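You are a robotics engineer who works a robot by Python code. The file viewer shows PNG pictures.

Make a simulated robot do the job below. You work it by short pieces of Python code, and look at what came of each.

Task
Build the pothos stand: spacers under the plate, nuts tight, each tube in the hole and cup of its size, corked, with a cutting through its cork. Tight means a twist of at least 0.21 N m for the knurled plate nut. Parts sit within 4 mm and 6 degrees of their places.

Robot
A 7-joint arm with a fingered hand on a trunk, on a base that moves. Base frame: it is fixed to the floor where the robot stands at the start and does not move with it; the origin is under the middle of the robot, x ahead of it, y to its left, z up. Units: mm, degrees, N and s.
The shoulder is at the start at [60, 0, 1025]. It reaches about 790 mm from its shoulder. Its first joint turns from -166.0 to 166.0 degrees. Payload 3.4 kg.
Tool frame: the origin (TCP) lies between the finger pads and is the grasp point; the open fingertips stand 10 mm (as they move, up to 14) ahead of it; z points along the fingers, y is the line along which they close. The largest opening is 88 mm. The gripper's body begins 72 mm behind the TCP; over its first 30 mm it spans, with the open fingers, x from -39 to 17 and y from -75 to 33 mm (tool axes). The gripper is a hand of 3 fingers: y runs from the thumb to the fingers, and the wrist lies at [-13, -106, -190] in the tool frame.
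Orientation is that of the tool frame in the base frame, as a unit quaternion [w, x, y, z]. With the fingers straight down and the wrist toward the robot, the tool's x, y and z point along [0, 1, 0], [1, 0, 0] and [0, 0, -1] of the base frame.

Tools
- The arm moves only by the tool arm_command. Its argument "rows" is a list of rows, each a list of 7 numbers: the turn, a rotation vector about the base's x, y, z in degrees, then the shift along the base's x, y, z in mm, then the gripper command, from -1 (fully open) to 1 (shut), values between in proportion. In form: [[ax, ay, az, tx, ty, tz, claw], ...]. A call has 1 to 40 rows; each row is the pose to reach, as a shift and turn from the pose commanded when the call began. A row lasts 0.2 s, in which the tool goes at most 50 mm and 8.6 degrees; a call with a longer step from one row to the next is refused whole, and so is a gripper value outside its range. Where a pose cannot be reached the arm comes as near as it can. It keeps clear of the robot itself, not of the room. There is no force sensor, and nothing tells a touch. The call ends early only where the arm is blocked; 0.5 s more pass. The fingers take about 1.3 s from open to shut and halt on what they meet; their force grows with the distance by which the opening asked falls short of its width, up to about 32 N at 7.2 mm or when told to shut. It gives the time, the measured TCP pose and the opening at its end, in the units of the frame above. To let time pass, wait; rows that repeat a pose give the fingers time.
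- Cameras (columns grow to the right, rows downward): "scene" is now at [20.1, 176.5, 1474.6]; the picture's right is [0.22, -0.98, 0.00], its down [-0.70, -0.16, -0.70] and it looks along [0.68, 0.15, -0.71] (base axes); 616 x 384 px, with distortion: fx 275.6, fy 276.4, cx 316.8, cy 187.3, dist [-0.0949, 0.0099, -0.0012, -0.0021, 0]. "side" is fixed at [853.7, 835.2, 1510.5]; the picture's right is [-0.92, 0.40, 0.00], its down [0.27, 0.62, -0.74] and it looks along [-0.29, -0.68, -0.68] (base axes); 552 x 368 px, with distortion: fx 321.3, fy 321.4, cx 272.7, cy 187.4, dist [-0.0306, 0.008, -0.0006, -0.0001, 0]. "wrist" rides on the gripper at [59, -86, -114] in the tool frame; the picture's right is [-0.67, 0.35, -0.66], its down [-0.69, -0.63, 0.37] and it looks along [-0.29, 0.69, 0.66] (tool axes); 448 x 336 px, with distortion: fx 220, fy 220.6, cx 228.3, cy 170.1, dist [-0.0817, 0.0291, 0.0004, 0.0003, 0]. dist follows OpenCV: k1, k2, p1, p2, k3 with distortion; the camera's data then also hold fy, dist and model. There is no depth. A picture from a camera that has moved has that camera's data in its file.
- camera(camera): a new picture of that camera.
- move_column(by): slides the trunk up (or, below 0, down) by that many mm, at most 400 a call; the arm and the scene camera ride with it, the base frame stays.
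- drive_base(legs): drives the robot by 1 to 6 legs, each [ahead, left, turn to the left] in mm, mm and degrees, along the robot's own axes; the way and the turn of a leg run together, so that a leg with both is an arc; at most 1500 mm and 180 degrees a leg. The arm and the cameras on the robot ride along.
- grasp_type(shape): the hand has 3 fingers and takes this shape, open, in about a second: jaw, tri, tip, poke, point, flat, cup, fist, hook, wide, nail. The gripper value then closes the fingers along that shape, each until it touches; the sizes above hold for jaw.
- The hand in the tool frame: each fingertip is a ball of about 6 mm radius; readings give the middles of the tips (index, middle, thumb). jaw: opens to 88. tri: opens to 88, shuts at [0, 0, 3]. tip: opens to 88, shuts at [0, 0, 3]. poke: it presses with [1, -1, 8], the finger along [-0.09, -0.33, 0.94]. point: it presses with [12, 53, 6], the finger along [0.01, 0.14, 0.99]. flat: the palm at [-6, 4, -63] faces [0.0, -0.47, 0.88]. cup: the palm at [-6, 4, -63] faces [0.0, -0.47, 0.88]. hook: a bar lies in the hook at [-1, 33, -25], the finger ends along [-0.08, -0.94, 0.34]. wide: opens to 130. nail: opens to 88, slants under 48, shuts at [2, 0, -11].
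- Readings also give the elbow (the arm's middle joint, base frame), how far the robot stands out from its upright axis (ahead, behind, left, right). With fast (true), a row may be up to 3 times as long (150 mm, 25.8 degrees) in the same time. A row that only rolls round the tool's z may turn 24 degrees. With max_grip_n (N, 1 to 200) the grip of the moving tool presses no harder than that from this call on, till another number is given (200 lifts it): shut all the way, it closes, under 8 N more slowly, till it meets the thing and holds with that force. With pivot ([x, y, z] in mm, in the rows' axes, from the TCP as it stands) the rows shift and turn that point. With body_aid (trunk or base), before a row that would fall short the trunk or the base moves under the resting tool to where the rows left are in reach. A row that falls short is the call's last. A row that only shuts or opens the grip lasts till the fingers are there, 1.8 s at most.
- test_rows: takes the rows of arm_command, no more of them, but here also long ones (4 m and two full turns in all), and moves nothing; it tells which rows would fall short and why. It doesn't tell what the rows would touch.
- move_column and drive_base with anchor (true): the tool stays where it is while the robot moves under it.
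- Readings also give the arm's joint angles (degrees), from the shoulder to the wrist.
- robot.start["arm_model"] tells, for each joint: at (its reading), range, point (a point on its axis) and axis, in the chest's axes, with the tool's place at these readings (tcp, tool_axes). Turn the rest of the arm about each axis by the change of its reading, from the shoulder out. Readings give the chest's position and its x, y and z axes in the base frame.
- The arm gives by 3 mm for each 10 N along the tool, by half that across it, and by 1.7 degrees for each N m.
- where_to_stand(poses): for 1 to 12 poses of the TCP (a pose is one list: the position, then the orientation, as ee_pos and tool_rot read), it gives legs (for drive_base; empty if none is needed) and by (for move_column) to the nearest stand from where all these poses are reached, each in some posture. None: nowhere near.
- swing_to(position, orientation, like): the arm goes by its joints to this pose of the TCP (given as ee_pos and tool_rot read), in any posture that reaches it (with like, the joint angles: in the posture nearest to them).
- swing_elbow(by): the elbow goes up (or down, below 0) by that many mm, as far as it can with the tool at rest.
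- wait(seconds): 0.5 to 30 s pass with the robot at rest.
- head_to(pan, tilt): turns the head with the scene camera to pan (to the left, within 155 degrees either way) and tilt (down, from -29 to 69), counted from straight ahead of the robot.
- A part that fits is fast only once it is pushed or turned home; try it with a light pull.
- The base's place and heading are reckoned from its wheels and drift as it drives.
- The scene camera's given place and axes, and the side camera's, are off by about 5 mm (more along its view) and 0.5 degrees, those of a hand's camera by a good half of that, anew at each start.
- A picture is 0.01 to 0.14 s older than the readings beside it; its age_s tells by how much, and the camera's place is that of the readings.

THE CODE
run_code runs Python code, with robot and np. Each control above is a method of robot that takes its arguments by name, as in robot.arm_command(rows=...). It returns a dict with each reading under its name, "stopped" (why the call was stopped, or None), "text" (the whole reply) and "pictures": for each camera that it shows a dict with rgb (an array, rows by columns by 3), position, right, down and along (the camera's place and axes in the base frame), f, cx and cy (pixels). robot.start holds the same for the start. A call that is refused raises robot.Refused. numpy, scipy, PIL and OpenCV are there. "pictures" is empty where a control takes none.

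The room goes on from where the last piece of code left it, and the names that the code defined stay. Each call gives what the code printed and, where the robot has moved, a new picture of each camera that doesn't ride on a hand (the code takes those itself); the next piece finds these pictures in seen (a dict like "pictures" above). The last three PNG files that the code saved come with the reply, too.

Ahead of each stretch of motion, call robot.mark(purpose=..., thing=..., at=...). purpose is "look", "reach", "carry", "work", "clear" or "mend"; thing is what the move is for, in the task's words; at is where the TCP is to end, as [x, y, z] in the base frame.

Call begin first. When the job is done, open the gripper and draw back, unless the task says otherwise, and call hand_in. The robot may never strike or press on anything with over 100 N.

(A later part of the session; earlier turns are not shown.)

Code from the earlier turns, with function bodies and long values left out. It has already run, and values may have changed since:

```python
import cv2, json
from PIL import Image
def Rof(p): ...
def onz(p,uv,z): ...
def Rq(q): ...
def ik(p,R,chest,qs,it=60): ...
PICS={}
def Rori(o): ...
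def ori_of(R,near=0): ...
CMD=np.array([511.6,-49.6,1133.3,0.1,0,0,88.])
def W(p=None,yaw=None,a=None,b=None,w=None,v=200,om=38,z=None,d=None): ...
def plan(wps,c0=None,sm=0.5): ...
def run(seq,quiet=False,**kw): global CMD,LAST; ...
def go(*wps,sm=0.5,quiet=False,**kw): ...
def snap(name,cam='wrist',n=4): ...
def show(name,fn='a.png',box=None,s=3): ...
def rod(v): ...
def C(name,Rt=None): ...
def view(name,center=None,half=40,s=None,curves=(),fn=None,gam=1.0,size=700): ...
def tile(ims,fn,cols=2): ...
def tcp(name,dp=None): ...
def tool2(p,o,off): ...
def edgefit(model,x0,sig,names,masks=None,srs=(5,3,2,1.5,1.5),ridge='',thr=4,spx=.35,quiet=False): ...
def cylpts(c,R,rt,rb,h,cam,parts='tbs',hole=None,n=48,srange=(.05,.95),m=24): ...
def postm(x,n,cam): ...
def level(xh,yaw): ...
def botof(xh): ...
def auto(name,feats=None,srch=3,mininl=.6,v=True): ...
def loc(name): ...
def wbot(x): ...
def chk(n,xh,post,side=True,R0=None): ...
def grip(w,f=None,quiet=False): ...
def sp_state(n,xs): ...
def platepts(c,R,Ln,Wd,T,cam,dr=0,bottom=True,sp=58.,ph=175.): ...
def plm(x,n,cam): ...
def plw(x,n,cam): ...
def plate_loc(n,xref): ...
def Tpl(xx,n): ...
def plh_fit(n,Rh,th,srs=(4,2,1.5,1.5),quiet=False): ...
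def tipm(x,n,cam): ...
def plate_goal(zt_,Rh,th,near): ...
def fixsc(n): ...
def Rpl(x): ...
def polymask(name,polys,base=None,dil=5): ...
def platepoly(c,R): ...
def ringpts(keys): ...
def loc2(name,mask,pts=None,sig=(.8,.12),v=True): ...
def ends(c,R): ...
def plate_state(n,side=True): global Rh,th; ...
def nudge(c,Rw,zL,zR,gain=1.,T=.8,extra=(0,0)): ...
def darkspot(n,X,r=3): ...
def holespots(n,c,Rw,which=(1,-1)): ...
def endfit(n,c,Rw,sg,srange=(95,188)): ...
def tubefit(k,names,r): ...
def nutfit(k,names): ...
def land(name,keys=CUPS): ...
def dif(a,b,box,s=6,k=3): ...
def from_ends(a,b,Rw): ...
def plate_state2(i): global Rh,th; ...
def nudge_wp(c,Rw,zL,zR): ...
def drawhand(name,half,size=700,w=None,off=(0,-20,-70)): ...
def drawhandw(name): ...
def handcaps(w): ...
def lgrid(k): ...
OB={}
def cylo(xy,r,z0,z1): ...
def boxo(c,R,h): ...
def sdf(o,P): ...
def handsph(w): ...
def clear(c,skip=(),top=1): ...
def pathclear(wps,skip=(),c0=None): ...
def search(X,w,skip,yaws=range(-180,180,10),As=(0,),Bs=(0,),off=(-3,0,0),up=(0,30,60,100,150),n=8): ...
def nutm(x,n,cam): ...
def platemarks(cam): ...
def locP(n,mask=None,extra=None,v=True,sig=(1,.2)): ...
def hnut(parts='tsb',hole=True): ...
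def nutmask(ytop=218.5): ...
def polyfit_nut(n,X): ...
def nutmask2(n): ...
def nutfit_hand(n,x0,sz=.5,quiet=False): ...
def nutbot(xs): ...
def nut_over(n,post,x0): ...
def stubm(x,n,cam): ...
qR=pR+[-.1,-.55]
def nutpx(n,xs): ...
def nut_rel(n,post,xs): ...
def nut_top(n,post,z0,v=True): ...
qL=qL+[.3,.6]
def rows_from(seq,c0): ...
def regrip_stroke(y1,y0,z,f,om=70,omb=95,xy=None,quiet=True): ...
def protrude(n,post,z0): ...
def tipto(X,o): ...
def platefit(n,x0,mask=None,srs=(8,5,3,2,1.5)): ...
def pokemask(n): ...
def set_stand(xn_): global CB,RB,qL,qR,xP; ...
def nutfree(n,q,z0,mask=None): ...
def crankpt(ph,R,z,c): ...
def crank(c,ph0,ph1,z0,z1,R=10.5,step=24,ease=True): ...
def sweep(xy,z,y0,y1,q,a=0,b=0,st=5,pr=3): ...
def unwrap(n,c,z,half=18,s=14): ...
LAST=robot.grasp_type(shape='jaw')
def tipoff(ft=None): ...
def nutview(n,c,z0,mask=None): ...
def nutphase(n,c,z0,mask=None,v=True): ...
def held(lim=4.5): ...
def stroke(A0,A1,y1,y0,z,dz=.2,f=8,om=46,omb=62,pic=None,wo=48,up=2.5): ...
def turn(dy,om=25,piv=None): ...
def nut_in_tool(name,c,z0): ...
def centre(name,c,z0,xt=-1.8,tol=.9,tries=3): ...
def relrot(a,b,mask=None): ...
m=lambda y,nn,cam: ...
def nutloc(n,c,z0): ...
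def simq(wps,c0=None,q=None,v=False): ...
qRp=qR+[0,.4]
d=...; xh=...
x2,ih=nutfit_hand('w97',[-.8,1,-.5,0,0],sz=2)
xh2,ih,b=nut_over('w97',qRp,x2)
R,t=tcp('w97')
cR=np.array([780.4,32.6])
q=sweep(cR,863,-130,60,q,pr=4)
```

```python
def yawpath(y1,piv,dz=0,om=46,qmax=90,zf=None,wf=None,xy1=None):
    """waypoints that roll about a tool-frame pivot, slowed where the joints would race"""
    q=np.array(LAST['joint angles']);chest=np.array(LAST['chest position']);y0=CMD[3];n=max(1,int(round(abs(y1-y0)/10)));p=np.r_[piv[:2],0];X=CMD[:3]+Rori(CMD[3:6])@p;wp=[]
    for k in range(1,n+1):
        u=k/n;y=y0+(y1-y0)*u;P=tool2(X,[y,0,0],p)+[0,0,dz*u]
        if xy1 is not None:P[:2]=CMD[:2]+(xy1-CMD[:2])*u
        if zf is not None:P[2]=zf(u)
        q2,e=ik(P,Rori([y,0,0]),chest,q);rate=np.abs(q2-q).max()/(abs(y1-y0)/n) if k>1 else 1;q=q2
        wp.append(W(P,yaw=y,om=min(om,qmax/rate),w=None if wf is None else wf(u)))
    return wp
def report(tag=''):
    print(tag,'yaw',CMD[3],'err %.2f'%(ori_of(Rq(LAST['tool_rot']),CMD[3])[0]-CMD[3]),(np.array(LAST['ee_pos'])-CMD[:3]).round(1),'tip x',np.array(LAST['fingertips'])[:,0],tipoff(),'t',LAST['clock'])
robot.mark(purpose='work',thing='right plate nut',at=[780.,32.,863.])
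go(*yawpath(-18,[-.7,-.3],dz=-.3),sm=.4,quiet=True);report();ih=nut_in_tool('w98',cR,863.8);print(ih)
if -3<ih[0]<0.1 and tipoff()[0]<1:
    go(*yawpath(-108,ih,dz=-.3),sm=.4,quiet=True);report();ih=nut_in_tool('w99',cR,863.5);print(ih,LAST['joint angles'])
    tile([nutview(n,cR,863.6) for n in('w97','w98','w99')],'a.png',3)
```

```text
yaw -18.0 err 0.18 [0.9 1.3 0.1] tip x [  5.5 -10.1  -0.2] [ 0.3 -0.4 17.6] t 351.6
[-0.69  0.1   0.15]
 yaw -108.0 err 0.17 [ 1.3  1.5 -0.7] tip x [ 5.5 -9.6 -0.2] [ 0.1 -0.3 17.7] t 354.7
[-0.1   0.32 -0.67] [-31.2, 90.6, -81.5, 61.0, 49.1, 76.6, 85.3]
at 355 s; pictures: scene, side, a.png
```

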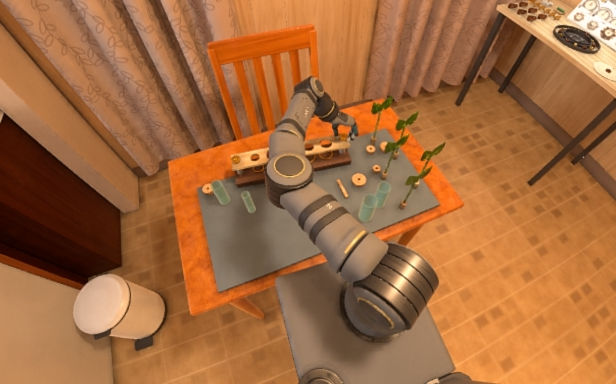

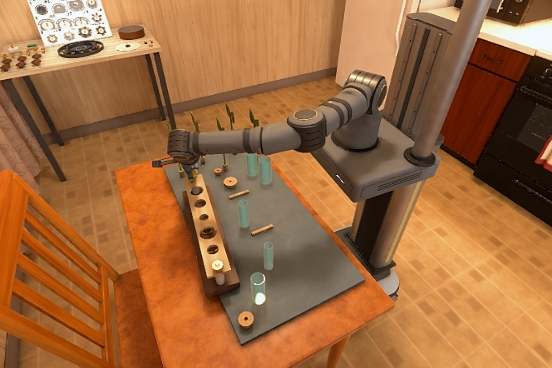

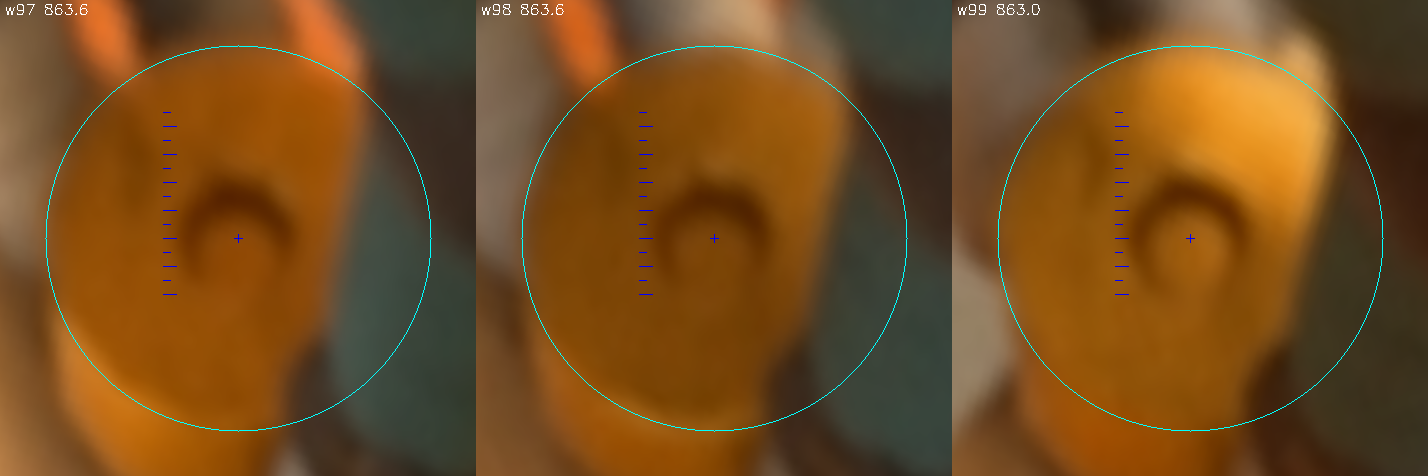

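```python
ROT=148.;ZT=863.3;A0=tool2(np.r_[cR,0],[44,0,0],[-1.7,0,0])[:2]-[1.0,.8]
def back(y1,z,A0,wo=48):
    c=CMD.copy();c[6]=wo;z0=c[2]
    zf=lambda u:z0+(z-z0)*u+2.5*min(1,u/.15,(1-u)/.2);wf=lambda u:wo if u<.75 else wo+(37-wo)*(u-.75)/.25
    wp=yawpath(y1,[0,0],om=62,qmax=115,zf=zf,wf=wf,xy1=A0);run([c]+list(plan(wp,c,sm=.4)),quiet=True)
def stroke2(name,y1=44,y0=-110,f=7):
    global ROT,ZT,A0
    z=max(ZT+.3,858.6);back(y1,z,A0);c0=CMD[:2].copy()
    ih=centre(name+'o',cR,ZT,xt=-1.7,tol=1.0,tries=2)
    if abs(ih[0]+1.7)>1.4:raise RuntimeError('not centred')
    A0=A0+.5*(CMD[:2]+(Rori(CMD[3:6])@[ih[0]+1.7,ih[1]-.5,0])[:2]-A0)
    grip(0,f,quiet=True);a=held();dz=-(y1-y0)/360*1.25
    go(*yawpath(y0,[ih[0],0],dz=dz if z>859 else 0),sm=.4,quiet=True);ROT+=y1-y0;ZT+=dz
    report('%s rot %d start %s'%(name,ROT,a));held();ih=nut_in_tool(name,cR,ZT);print('   end in tool',ih.round(1))
    if LAST['fingertips'][2][0]<-2.8:raise RuntimeError('seated?')
for i in(100,101,102):stroke2(f'w{i}')
tile([nutview(f'w{i}',cR,ZT+.5*(102-i)) for i in(100,101,102)],'a.png',3)
```

```text
nut in tool [-1.9 -0.5 -0.4] err [ 0.8  1.9 -1.2]
w100 rot 302 start [-2.7 -1.2 18.4] yaw -110.0 err -0.04 [0.8 2.7 1.2] tip x [ 4.  -8.5  1.6] [-1.  -0.5 17.3] t 365.7
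   end in tool [-0.7  1.   1.2]
 nut in tool [-0.8  0.2 -0.4] err [ 1.4  0.7 -1.4]
w101 rot 456 start [-3.9 -1.1 17.9] yaw -110.0 err -0.28 [ 2.1  0.9 -1. ] tip x [ 4.7 -8.8 -0.3] [-2.4 -0.2 17.6] t 376.3
   end in tool [-1.6  0.6 -0.3]
 nut in tool [-0.8 -0.7 -0.6] err [ 1.4  2.2 -0.7]
w102 rot 610 start [-0.1 -1.5 18. ] yaw -110.0 err 0.19 [ 0.3  0.2 -0.9] tip x [ 5.5 -9.   0.9] [-0.3 -1.3 17.9] t 387.5
   end in tool [-0.1 -0.9 -0.3]
at 388 s; pictures: scene, side, a.png
```

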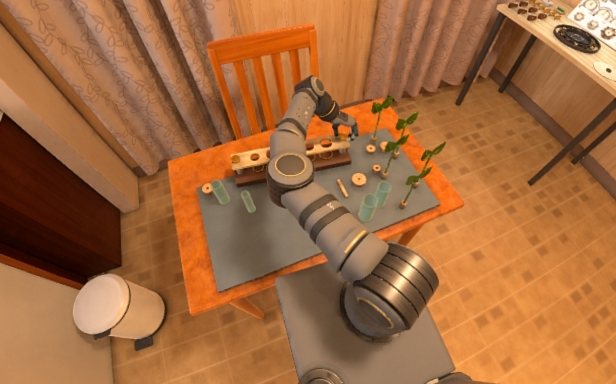

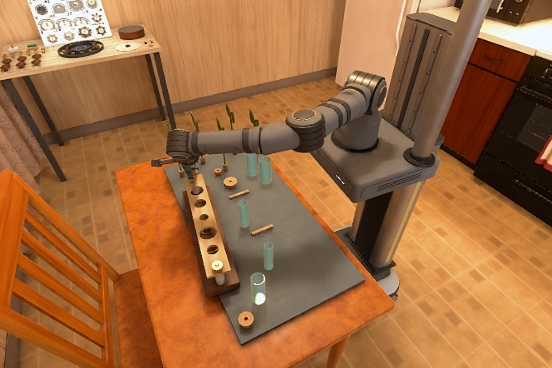

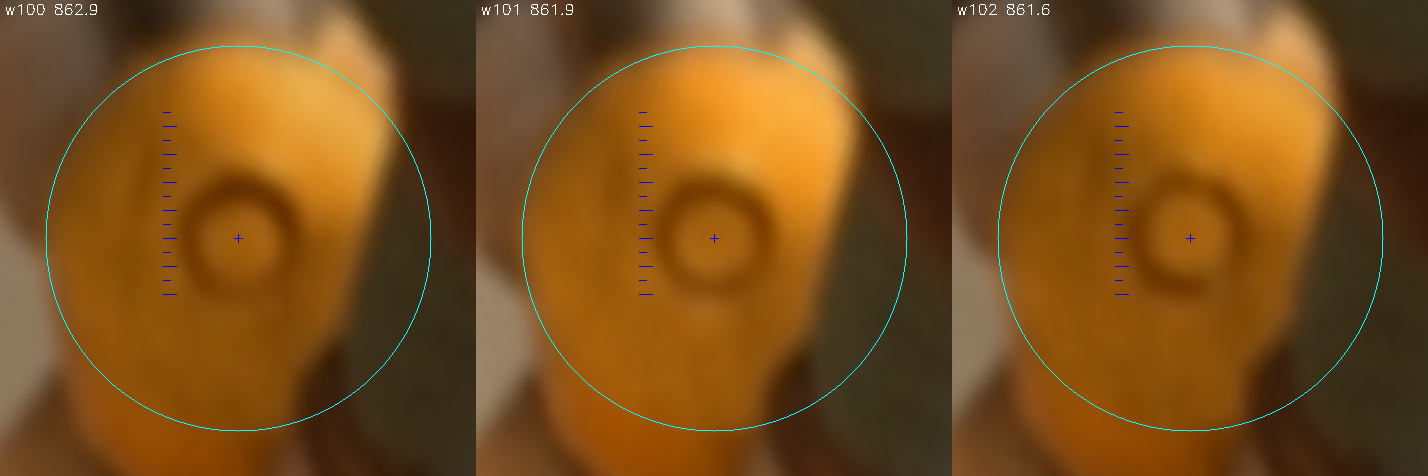

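```python
ZT=861.7
for i in range(103,108):stroke2(f'w{i}')
tile([nutview(f'w{i}',cR,ZT+.5*(107-i)) for i in range(103,108)]+[nutview('w81',[799,350],858.2)],'a.png',3)
```

```text
nut in tool [-2.3  0.4 -1.7] err [ 1.1  2.1 -2.4]
w103 rot 764 start [-3.4  0.7 17.6] yaw -110.0 err 0.19 [-0.6  1.8 -1.7] tip x [  4.8 -10.   -0.5] [-4.8 -1.1 17.3] t 398.2
   end in tool [-3.1 -0.9 -1.2]
 nut in tool [-0.6  0.8  0.1] err [ 0.8  2.3 -1.4]
 nut in tool [-1.3  0.   0.3] err [ 2.6  1.6 -0.1]
w104 rot 918 start [-1.2 -1.  17.9] yaw -110.0 err -0.15 [ 1.4  0.6 -0.6] tip x [ 5.7 -9.4  0. ] [-1.2 -0.5 17.5] t 409.5
   end in tool [-1.4 -0.7 -0.5]
 nut in tool [-0.1  1.1  0.2] err [ 1.3 -0.5 -0.7]
 nut in tool [-1.4  0.2 -0.8] err [ 1.7 -0.1 -1.6]
w105 rot 1072 start [-2.3 -0.3 18.2] yaw -110.0 err -0.04 [ 0.4  0.4 -0.5] tip x [ 6.  -9.6  0.8] [-0.   0.6 17.5] t 420.6
   end in tool [ 0.2  0.5 -0.7]
 nut in tool [-1.9 -0.1 -0.4] err [ 1.8  0.2 -0.8]
w106 rot 1226 start [-5.4 -1.  17.9] yaw -110.0 err -0.04 [2.3 0.3 0.6] tip x [ 4.8 -8.8 -0.6] [-5.4 -0.5 17.8] t 431.8
   end in tool [-3.5  0.8  0.8]
 nut in tool [-1.6  0.2 -0.7] err [ 1.5  0.7 -1.3]
w107 rot 1380 start [-3.  -1.8 18.6] yaw -110.0 err -0.04 [ 0.6  0.7 -0.6] tip x [ 4.8 -9.2 -0.1] [-3.3  0.  16.8] t 442.7
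   end in tool [-0.6 -1.9  0. ]
at 443 s; pictures: scene, side, a.png
```

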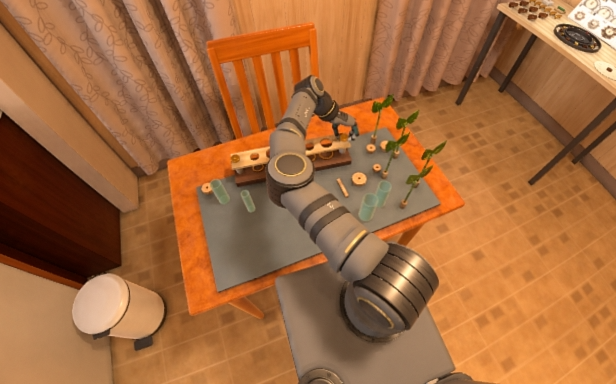

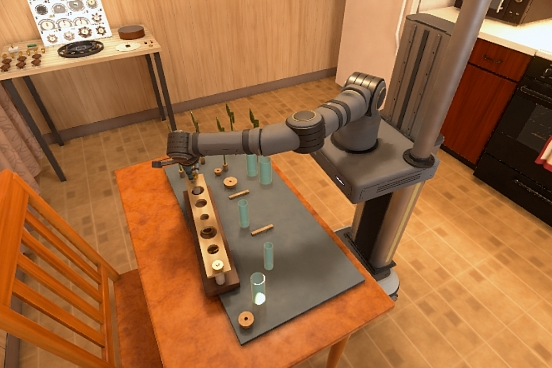

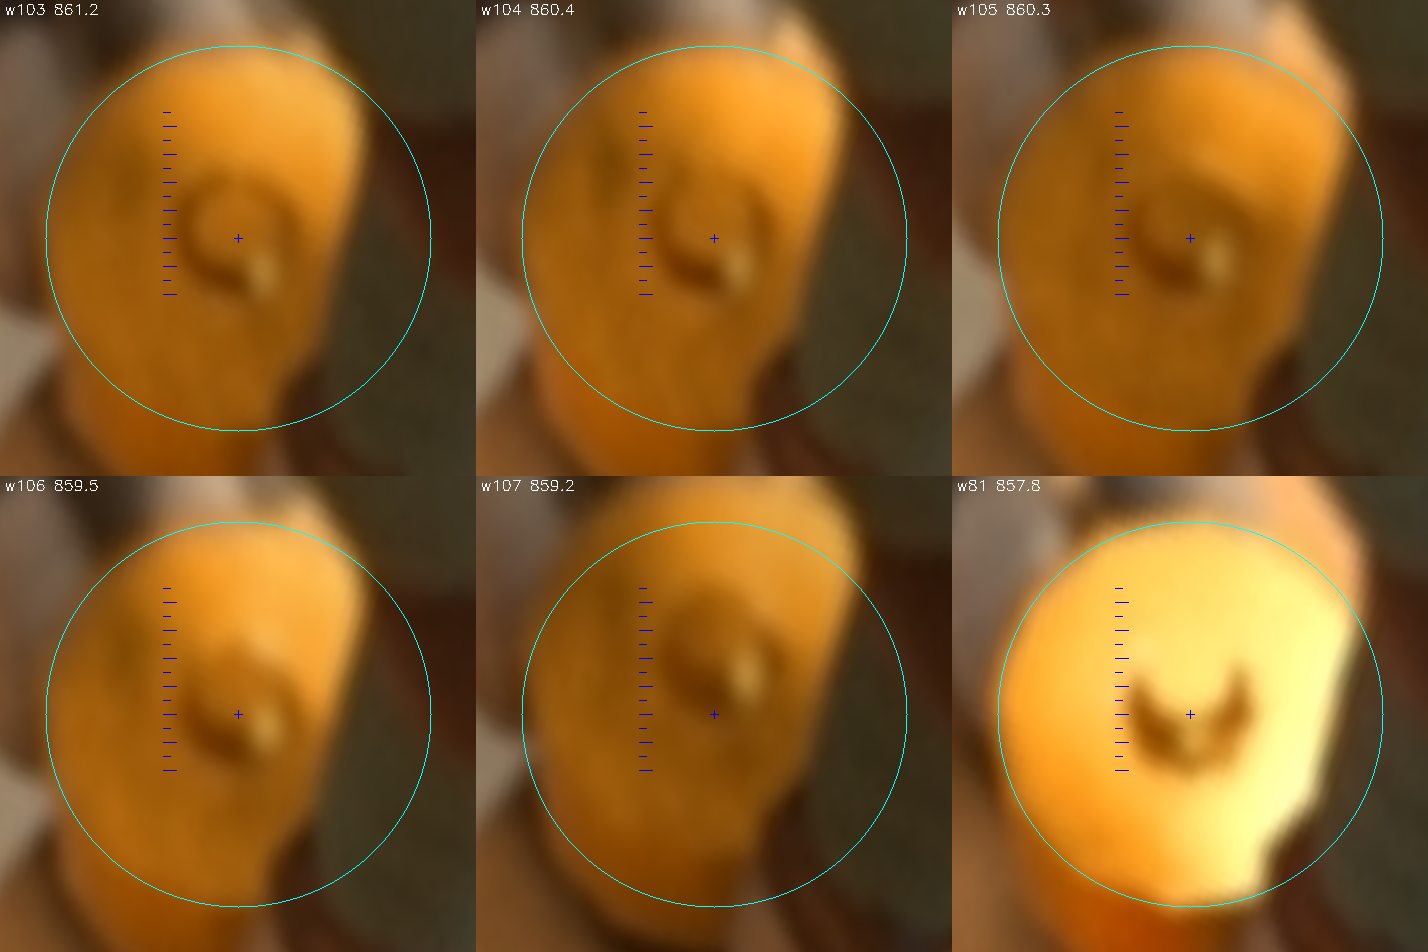

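```python
def nutloc(n,c,z0):
    m=lambda y,nn,cam:cylpts(y[:3],np.eye(3),13.85,13.85,8.7,cam,'tsb',m=5);R,t=tcp(n);best=None
    for k in(0,2.5,-2.5):
        x0=t+R@np.array([-1.5-.56*k,.83*k,0]);x0[2]=z0
        y,ii=edgefit(m,x0,[2,2,.8],[n],masks={n:nutmask2(n)},srs=(3,2,1.5),thr=3,quiet=True);sc=np.exp(-.5*(ii[n]['e']/.5)**2).sum()
        if best is None or sc>best[0]:best=(sc,y,ii)
    return R.T@(best[1]-t),best[2]
import time;t0=time.time();print(nutloc('w107',cR,ZT)[0],time.time()-t0,ZT)
def stroke3(name,y1=44,y0=-110,f=8,parts=3):
    global ROT,ZT,A0
    z=max(ZT+.3,858.6);back(y1,z,A0)
    ih=centre(name+'o',cR,ZT,xt=-1.5,tol=.9,tries=2)
    if abs(ih[0]+1.5)>1.3:raise RuntimeError('not centred')
    A0=A0+.5*(CMD[:2]+(Rori(CMD[3:6])@[ih[0]+1.5,ih[1]-.5,0])[:2]-A0)
    grip(0,f,quiet=True);a=held(5);x0=LAST['fingertips'][2][0];print('start',a,x0)
    for k in range(1,parts+1):
        go(*yawpath(y1+(y0-y1)*k/parts,[ih[0],0]),sm=.3,quiet=True);ROT+=(y1-y0)/parts;ZT-=(y1-y0)/parts/360*1.2;report('rot %d'%ROT);held(5)
        if LAST['fingertips'][2][0]<-2.3:print('SEATED');return True
    return False
s=stroke3('w108')
if not s:s=stroke3('w109',parts=4)
ih=nut_in_tool('w110',cR,ZT);print(ih);tile([view('w110',(216,212),40,gam=.8),nutview('w110',cR,ZT)],'a.png')
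```

```text
[-3.02  0.66  0.11] 0.3348195552825928 859.0263888888892
 nut in tool [-1.5 -0.7  0. ] err [1.  2.7 0.2]
start [-1.4 -0.9 17.6] 0.1
rot 1431 yaw -7.3333333333333375 err -0.21 [ 0.3  1.2 -2.5] tip x [  4.9 -10.6  -1.4] [-2.6 -0.4 17.6] t 451.1
rot 1482 yaw -58.66666666666668 err -0.12 [ 0.4  1.4 -0.4] tip x [  4.8 -10.6  -0.1] [-3.  -0.5 17.5] t 453.5
rot 1533 yaw -110.0 err 0.43 [ 2.9  1.4 -0.8] tip x [ 6.1 -8.5  0.2] [-3.  -0.2 17.4] t 455.5
 nut in tool [-0.7 -0.9  0. ] err [ 0.8  2.4 -0.3]
start [-1.4 -3.2 17.6] -0.6
rot 1572 yaw 5.5 err 0.66 [ 2.1  5.  -0.2] tip x [ 4.9 -9.1 -2.8] [-6.2 -3.  17. ] t 463.7
Traceback (most recent call last):
  File "code139", line 22, in <module>
    if not s:s=stroke3('w109',parts=4)
               ~~~~~~~^^^^^^^^^^^^^^^^
  File "code139", line 18, in stroke3
    go(*yawpath(y1+(y0-y1)*k/parts,[ih[0],0]),sm=.3,quiet=True);ROT+=(y1-y0)/parts;ZT-=(y1-y0)/parts/360*1.2;report('rot %d'%ROT);held(5)
                                                                                                                                  ~~~~^^^
  File "code115", line 5, in held
    if not(15.3<t[2]<19.5 and abs(t[0]+1)<lim and abs(t[1])<3.5):raise RuntimeError('bad grip %s %s'%(t,LAST['fingertips']))
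                                                                 ^^^^^^^^^^^^^^^^^^^^^^^^^^^^^^^^^^^^^^^^^^^^^^^^^^^^^^^^^^^
RuntimeError: bad grip [-6.2 -3.  17. ] [[4.9, 9.9, 2.7], [-9.1, 13.8, 3.9], [-2.8, -19.6, 1.8]]
at 464 s; pictures: scene, side
```

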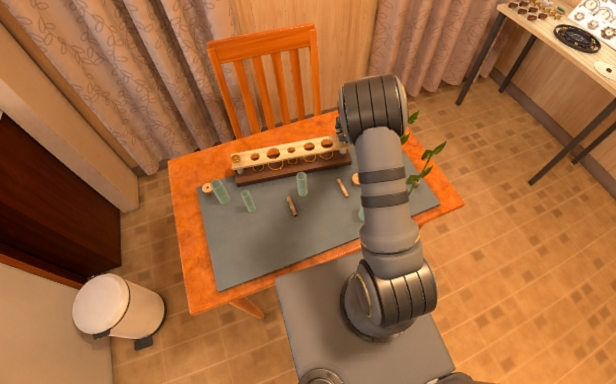

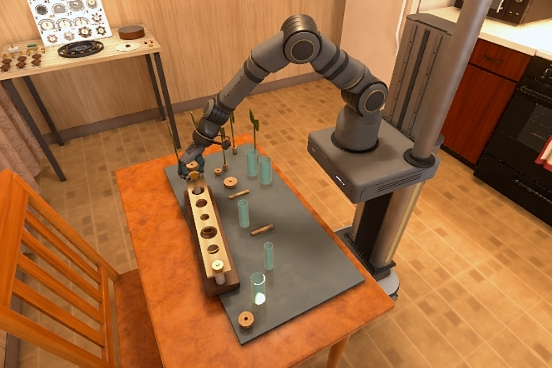

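```python
print(nut_in_tool('w110',cR,858))
c=CMD.copy();c[6]=42
wp=yawpath(38,[0,0],om=45,zf=lambda u:858.6+2*min(1,u/.3,(1-u)/.3),wf=lambda u:42-5*u,xy1=A0+[0,-.8]);run([c]+list(plan(wp,c,sm=.3)))
ih=centre('w111o',cR,857.8,xt=-1.3,tol=.7,tries=3)
snap('sd111','side',n=2)
tile([view('w110',(216,212),40,gam=.8),view('w111o',(216,212),40,gam=.8),nutview('w111o',cR,857.8),dif('sd90','sd111',(160,150,260,310),4,2)],'a.png')
```

```text
[-2.3   1.98  0.71]
pos [774.9  34.  856.4] err [ 0.52  1.97 -2.2 ] ori [38.3  -0.26 -0.  ] w 38.0 q [10.1, 51.5, -20.7, 84.6, 71.7, 50.6, -110.7] stop None
 nut in tool [-0.8  0.5 -0.7] err [ 0.5  2.  -2.2]
at 467 s; pictures: scene, side, a.png
```

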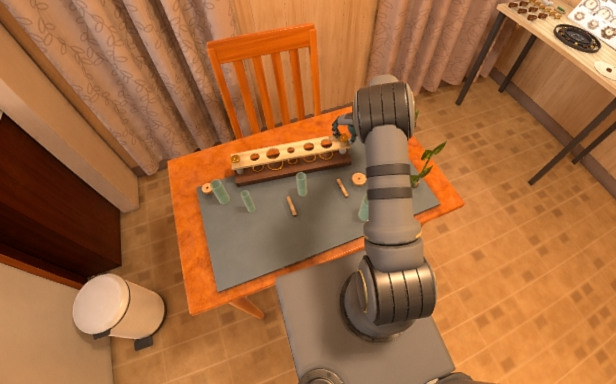

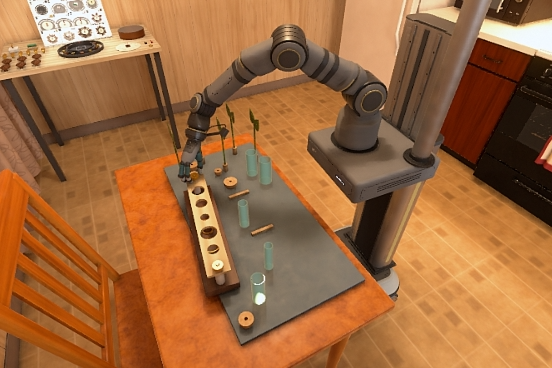

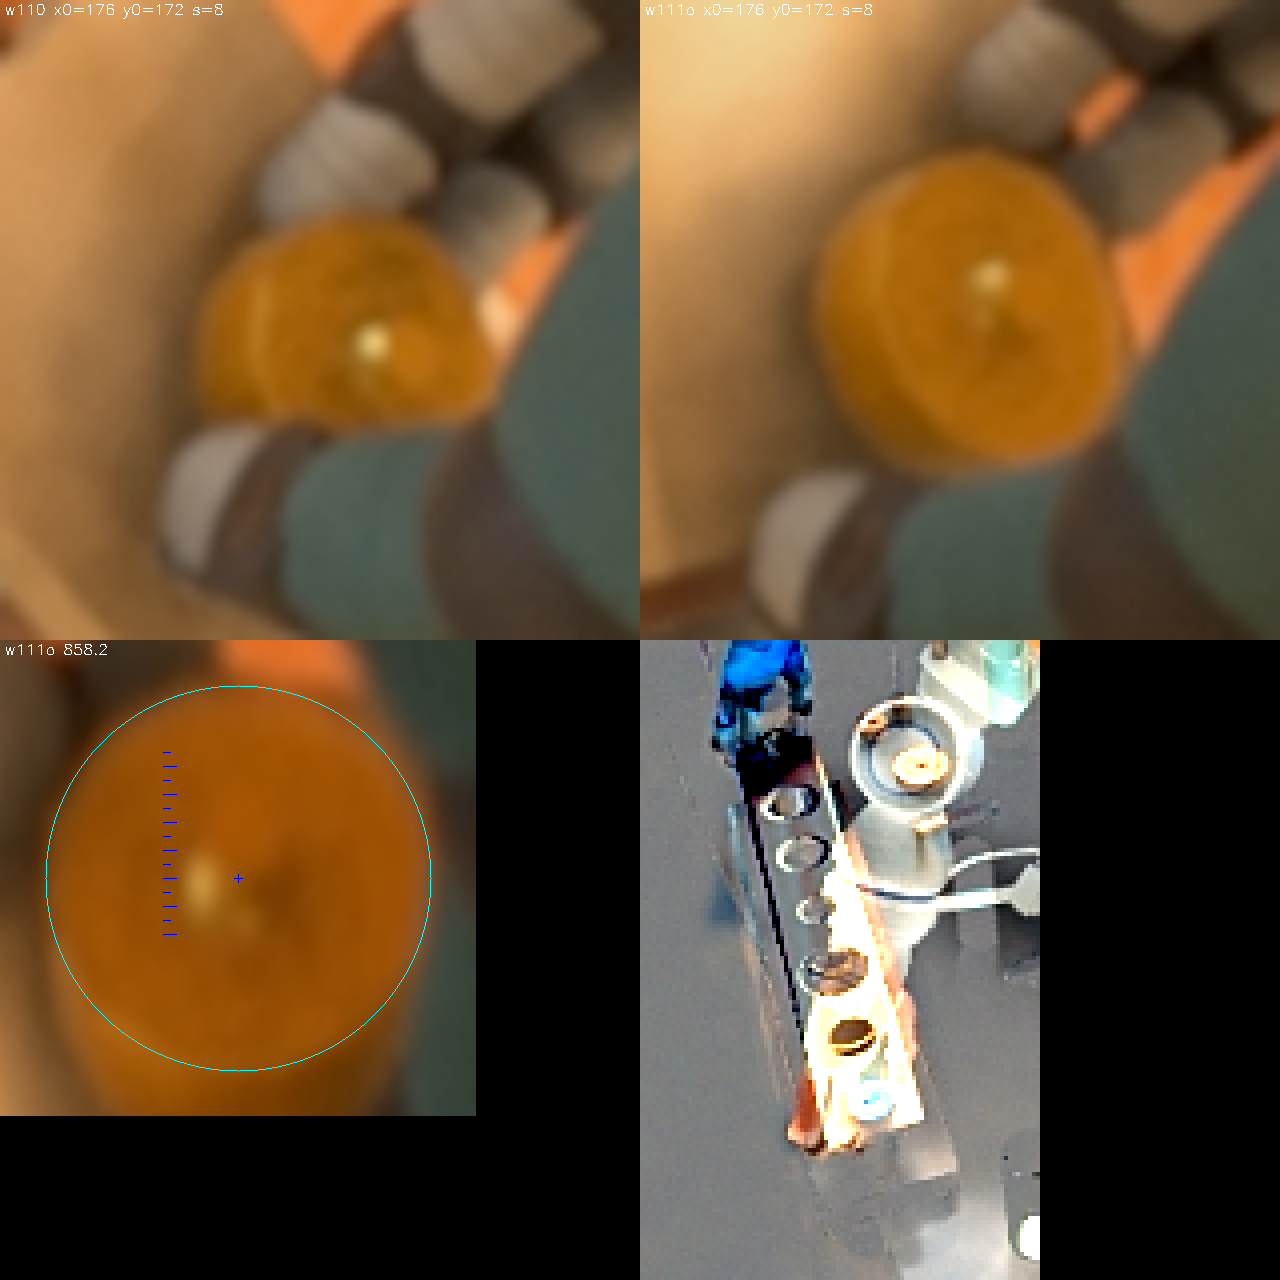

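```python
cR=np.array([775.5,33.8]);e0=ori_of(Rq(LAST['tool_rot']),CMD[3])[0]-CMD[3]
grip(0,24,quiet=True);report('closed');ih=nut_in_tool('w111c',cR,857.8);print(ih);ims=['w111c']
for k,dy in enumerate((-14,-10,-10,-8,-8)):
    t=tipoff()
    if not(-4<ih[0]<0.4 and -5<t[0]<1.5):print('off centre');break
    turn(dy,piv=[ih[0],0]);n=f'w112{k}';ih=nut_in_tool(n,cR,857.8);print(ih);ims.append(n)
    if LAST['fingertips'][2][0]<-6.5 or ori_of(Rq(LAST['tool_rot']),CMD[3])[0]-CMD[3]>1.1:break
tile([view(n,(216,214),32,gam=.8,size=450) for n in ims],'a.png',3)
```

```text
closed yaw 38.0 err 0.20 [-0.2  1.8  0. ] tip x [ 4.8 -8.6 -1.2] [ 0.5 -0.5 17.9] t 467.7
[-0.93  0.81  0.88]
yaw 24.0 err 0.49 [-0.1  1.9 -0.9] [[5.7, 13.9, 2.6], [-9.6, 14.7, 2.7], [-4.3, -16.0, 2.8]] [-2.7  0.1 16.2]
[-1.59  0.63  0.03]
yaw 14.0 err 0.54 [-0.4  2.1 -1.1] [[4.0, 14.8, 2.9], [-9.6, 14.7, 2.7], [-4.0, -17.7, 1.9]] [-2.7 -0.8 17. ]
[-1.95  0.85  0.57]
yaw 4.0 err 0.62 [ 0.2  6.  -1.1] [[2.9, 8.2, 0.6], [-9.7, 10.9, 1.4], [12.4, -2.4, -3.2]] [ -7.8 -10.9  21.9]
[-1.5  -0.    0.12]
off centre
at 472 s; pictures: scene, side, a.png
```

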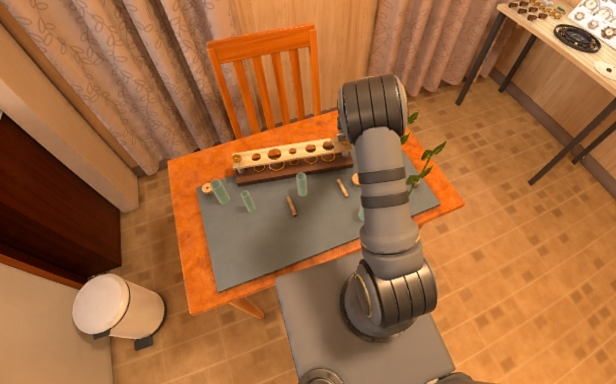

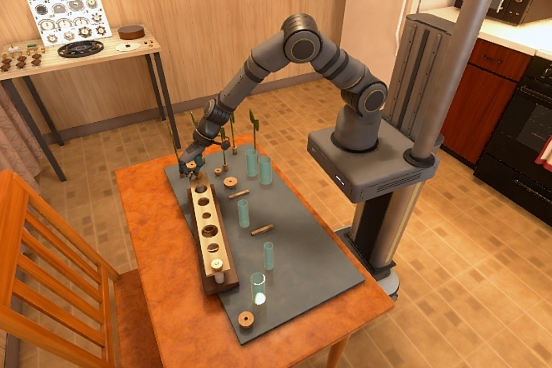

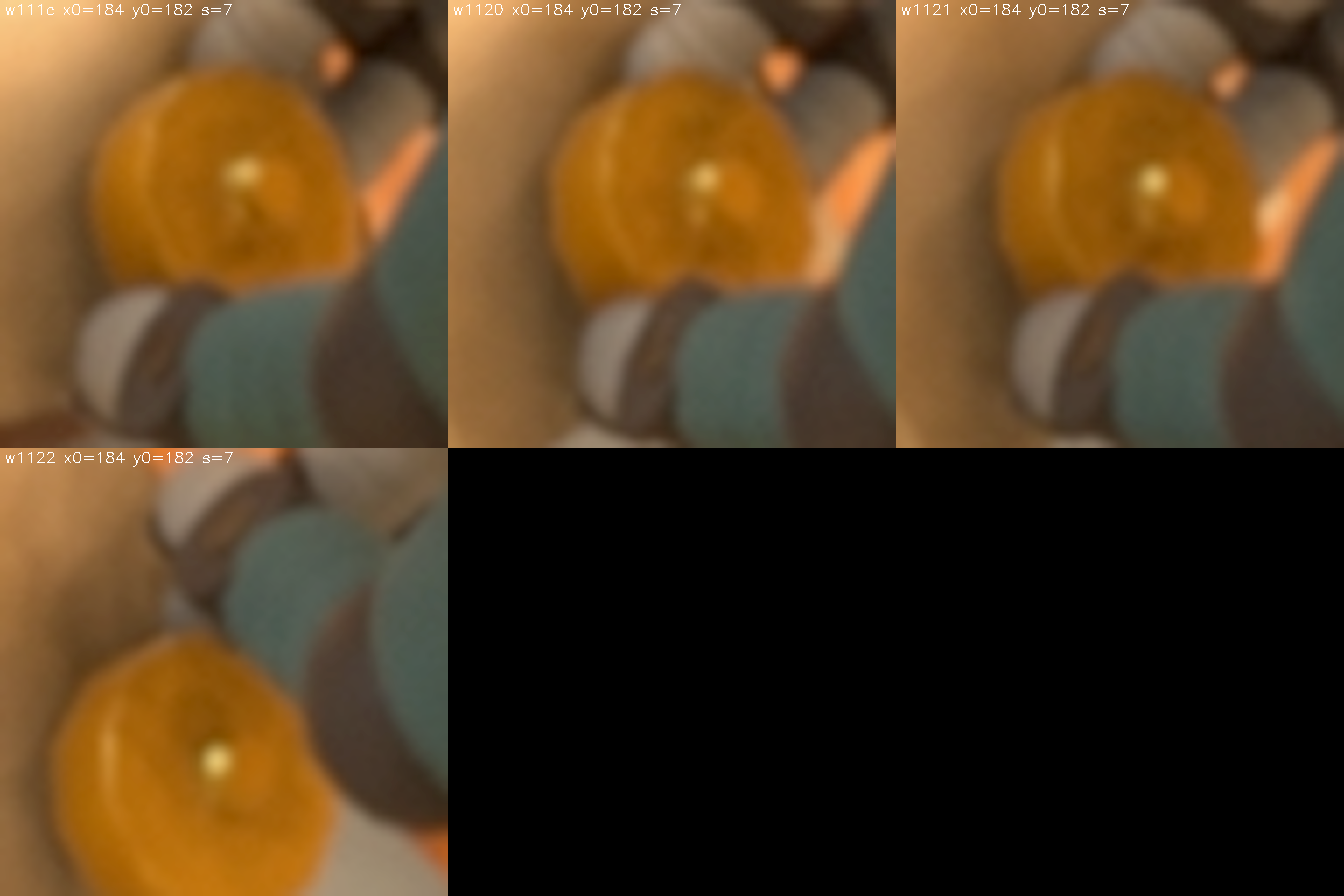

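```python
snap('w113',n=2);snap('sd113','side',n=3)
a=cv2.resize(PICS['sd111']['rgb'][150:305,160:260],None,fx=6,fy=6,interpolation=cv2.INTER_CUBIC);b=cv2.resize(PICS['sd113']['rgb'][150:305,160:260],None,fx=6,fy=6,interpolation=cv2.INTER_CUBIC)
Image.fromarray(np.hstack([a,b])).save('b.png');show('w113','a.png',None,2)
R,t=tcp('w113');X=onz(C('w113'),(211.9,228.7),857.8);print(X,R.T@(X-t),LAST['fingertips'],LAST['joint angles'])
mw=polymask('w113',[np.array([(188,180),(240,180),(240,255),(188,255)])])
x,ii=edgefit(plw,[783,208,846.7,84,0,0],[5,3,1,2,4,.3],['w113'],masks={'w113':mw},srs=(10,6,4,2,1.5))
```

```text
[760.41  35.06 857.8 ] [ -1.27 -15.61   0.08] [[2.9, 8.2, 0.6], [-9.7, 10.9, 1.4], [12.4, -2.4, -3.2]] [2.0, 43.7, -21.4, 99.8, 89.0, 25.4, -98.0]
fit [780.5  207.4  845.52  83.98  -0.12  -0.03] sd [0.09 0.05 0.12 0.06 0.13 0.09] {'w113': (154, 0.13)}
at 472 s; pictures: b.png, a.png
```

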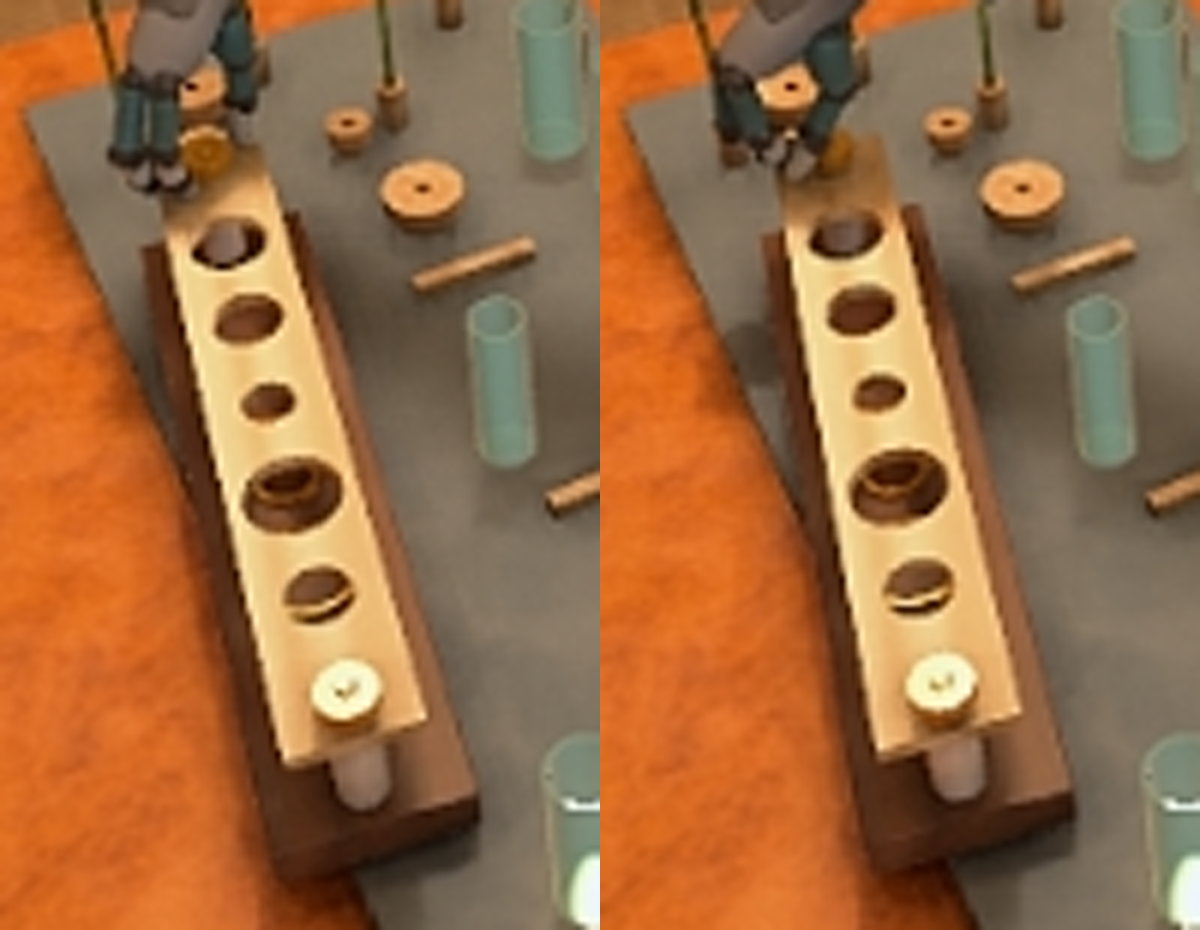

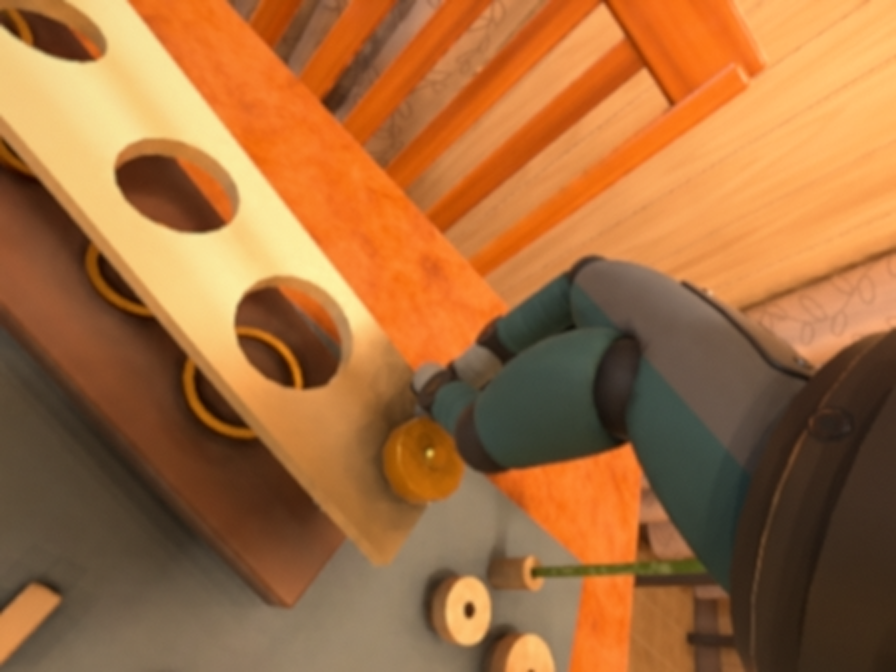

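```python
for n in('w111o','w111c','w1120','w1121'):nutphase(n,cR,857.8)
nutphase('w113',[761,35],857.8,polymask('w113',[np.array([(205,180),(240,180),(240,235),(225,222),(205,203)])]))
tile([unwrap(n,(tcp(n)[1]+tcp(n)[0]@nutloc(n,cR,857.8)[0])[:2],857.8,s=12) for n in('w111o','w111c','w1120','w1121')]+[unwrap('w113',[760.9,34.8],857.8,s=12)],'a.png',3)
def absrot(a,b):
    """rotation error of picture b against picture a (both de-rotated by their commanded poses), from far features"""
    A,B=C(a),C(b);Ra=Rori(PICS[a]['cmd'][3:6])@tcp(a)[0].T@Rof(A);Rb=Rori(PICS[b]['cmd'][3:6])@tcp(b)[0].T@Rof(B);return Ra,Rb
for n in('w110','w111o','w111c','w1120','w1121','w113'):
    mw=polymask(n,[np.array([(188,180),(242,180),(242,255),(188,255)])]);x0=[788,207.5,846.7,85.6,0,0] if n!='w113' else [780.5,207.4,846.7,84,0,0]
    x,ii=edgefit(plw,x0,[5,3,1,2,3,.3],[n],masks={n:mw},srs=(8,5,3,2,1.5),quiet=True);print(n,x.round(2),'read yaw err %.2f'%(ori_of(Rq(PICS[n]['tool_rot']),20)[0]-PICS[n]['cmd'][3]),'ends',(x[:3]+175*Rpl(x)[:,0])[:2].round(1),(x[:3]-175*Rpl(x)[:,0])[:2].round(1))
```

```text
w111o corner 18.3 [(18.6, 0.14, 81), (14.6, 0.07, 93), (19.3, 0.16, 87)] z 858.3
w111c corner 9.3 [(19.4, 0.06, 80), (8.2, 0.03, 59), (8.3, 0.25, 61)] z 858.4
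w1120 corner 15.6 [(1.0, 0.01, 76), (12.4, 0.15, 58), (18.4, 0.24, 54)] z 857.3
w1121 corner 1.1 [(1.0, 0.31, 72), (1.0, 0.13, 62), (15.5, 0.08, 48)] z 857.7
w113 corner 23.3 [None, (24.8, 0.16, 101), (20.1, 0.11, 79)] z 857.2
w110 [788.37 208.1  845.66  85.66  -0.14   0.04] read yaw err 0.66 ends [801.6 382.6] [775.1  33.6]
w111o [788.08 208.6  845.26  85.73   0.01   0.03] read yaw err 0.30 ends [801.1 383.1] [775.   34.1]
w111c [787.41 208.18 846.07  85.75   0.06   0.1 ] read yaw err 0.20 ends [800.4 382.7] [774.4  33.7]
w1120 [788.42 207.98 845.14  85.64   0.35   0.21] read yaw err 0.49 ends [801.7 382.5] [775.1  33.5]
w1121 [787.59 208.08 845.9   85.66   0.07   0.22] read yaw err 0.54 ends [800.8 382.6] [774.4  33.6]
w113 [780.5  207.4  845.53  83.98  -0.12  -0.03] read yaw err 0.62 ends [798.8 381.4] [762.2  33.4]
at 472 s; pictures: a.png
```

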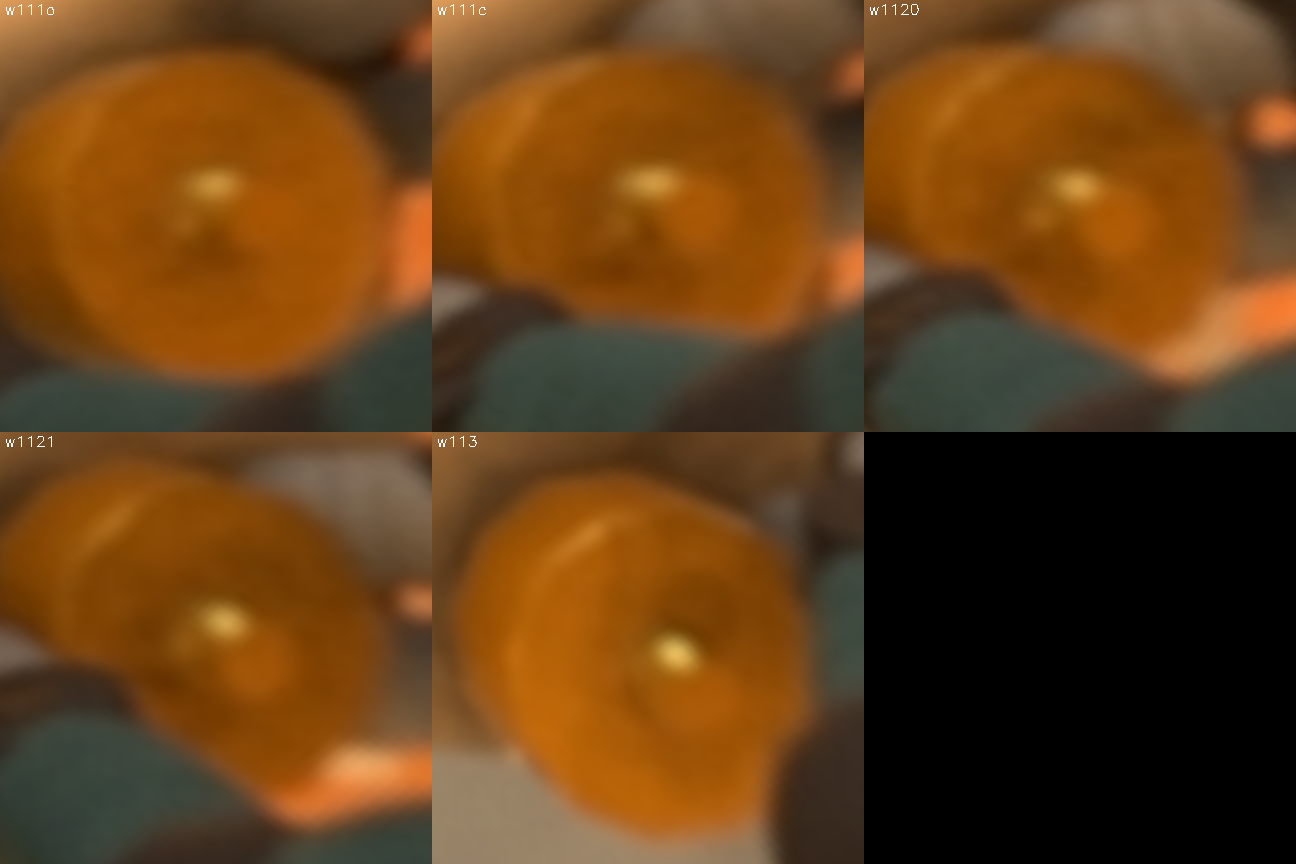

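```python
set_stand([780.5,207.4,846.7,83.98]);OB['nutA']=cylo(qL,14,847,858.5);cR=np.array([761.6,33.8])
o=[46,0,0];A0=tool2(np.r_[cR,0],o,[-.9,.3,0])[:2]-[.4,1.7]
print(clear(np.r_[A0,858,46,0,0,38],('postR','plate','spR'),top=2))
robot.mark(purpose='mend',thing='right plate nut',at=[float(A0[0]),float(A0[1]),858.3])
R=Rori(CMD[3:6]);aw=R@[1.5,2.5,0]
go(W(d=[aw[0],aw[1],6],v=20),W(z=877,v=35),W([*(CMD[:2]*.4+A0*.6),879],yaw=25,w=44,om=40),W([*A0,876],yaw=44,om=40),W([*A0,858.6],yaw=46,w=37,v=25),sm=.3)
ih=centre('w114o',cR,857.8,xt=-.9,tol=.7,tries=3);print(LAST['fingertips'])
tile([view('w114o',(216,212),40,gam=.8),view('w114o',(224,168),165)],'a.png')
```

```text
[(20.2, 'c3l', 15), (41.6, 'c5l', 12)]
pos [760.8  33.6 858.2] err [ 0.46  1.09 -0.4 ] ori [45.8  -0.21  0.09] w 36.3 q [10.8, 51.8, -21.4, 84.2, 69.4, 55.8, -115.9] stop None
 nut in tool [-3.6 -0.8  0.1] err [ 0.5  1.1 -0.4]
 nut in tool [-1.9 -0.5  0.6] err [-0.1  2.7  0. ]
 nut in tool [-0.8 -0.5 -0.2] err [ 0.3  2.7 -0.4]
[[4.9, 25.0, 2.0], [-8.8, 24.8, 3.7], [-0.3, -25.0, 2.8]]
at 477 s; pictures: scene, side, a.png
```

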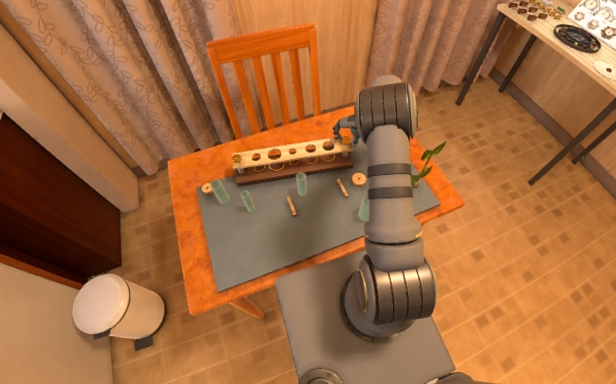

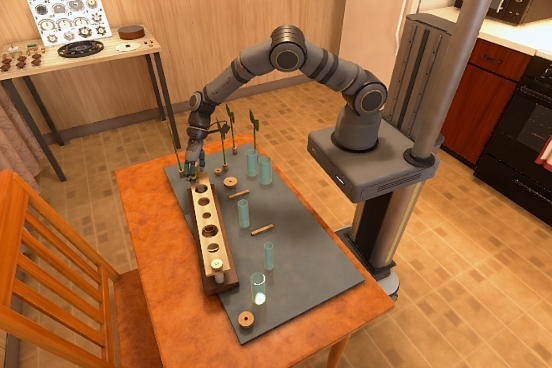

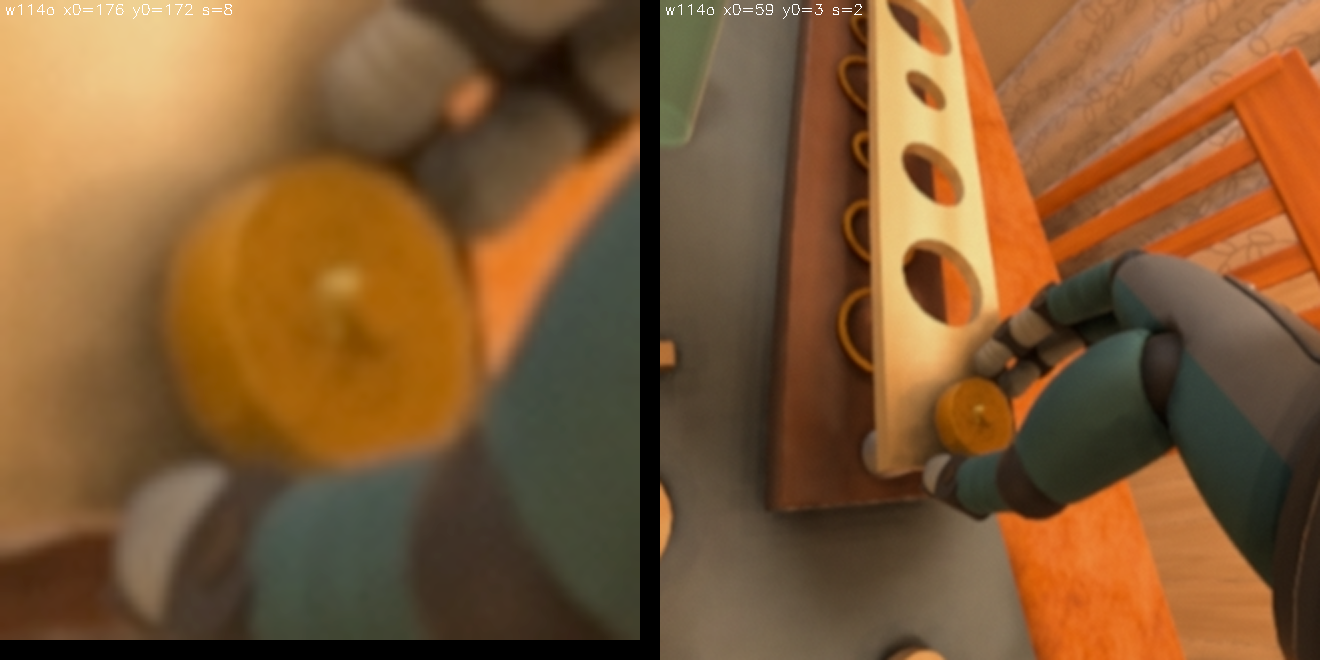

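```python
robot.mark(purpose='work',thing='right plate nut',at=[float(v) for v in CMD[:3]])
grip(0,26,quiet=True);report('closed');ih=nut_in_tool('w114c',cR,857.8);print(ih);ims=['w114c']
for k,dy in enumerate((-13,-8,-7)):
    t=tipoff()
    if not(-3.2<ih[0]<0.6 and -4.5<t[0]<2):print('off centre');break
    turn(dy,piv=[ih[0],0]);n=f'w115{k}';ih=nut_in_tool(n,cR,857.8);print(ih);ims.append(n)
    if LAST['fingertips'][2][0]<-6.5 or ori_of(Rq(LAST['tool_rot']),CMD[3])[0]-CMD[3]>.95:break
tile([view(n,(216,214),32,gam=.8,size=450) for n in ims],'a.png',2)
for n in ['w114o']+ims:nutphase(n,cR,857.8)
```

```text
closed yaw 46.0 err -0.31 [-0.9  3.7 -0.1] tip x [ 2.4 -9.9  0.3] [-3.8 -2.1 16.6] t 478.1
[-2.6  -0.96  0.57]
yaw 33.0 err 0.38 [-1.1  3.4  0. ] [[6.7, 10.4, 2.3], [-8.5, 13.3, 3.4], [-3.2, -17.6, 1.6]] [-3.5 -1.7 15.9]
[-2.95 -1.24  0.87]
yaw 25.0 err 0.48 [-1.8  5.4 -0.4] [[3.9, 10.0, 2.8], [-8.7, 13.8, 3.9], [-3.5, -18.9, 1.9]] [-6.8 -2.7 16.6]
[-0.71  0.99  0.38]
off centre
w114o corner 25.4 [(21.0, 0.23, 67), (0.3, 0.11, 72), (29.1, 0.23, 70)] z 858.0
w114c corner 5.0 [(6.2, 0.14, 45), (27.9, 0.23, 46), (6.0, 1.18, 33)] z 858.1
w1150 corner 25.3 [(21.6, 0.27, 64), (22.8, 0.13, 53), (1.7, 0.41, 42)] z 857.7
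w1151 corner 2.4 [(23.2, 0.24, 43), (18.6, 0.28, 36), (3.2, 1.26, 43)] z 857.8
at 481 s; pictures: scene, side, a.png
```

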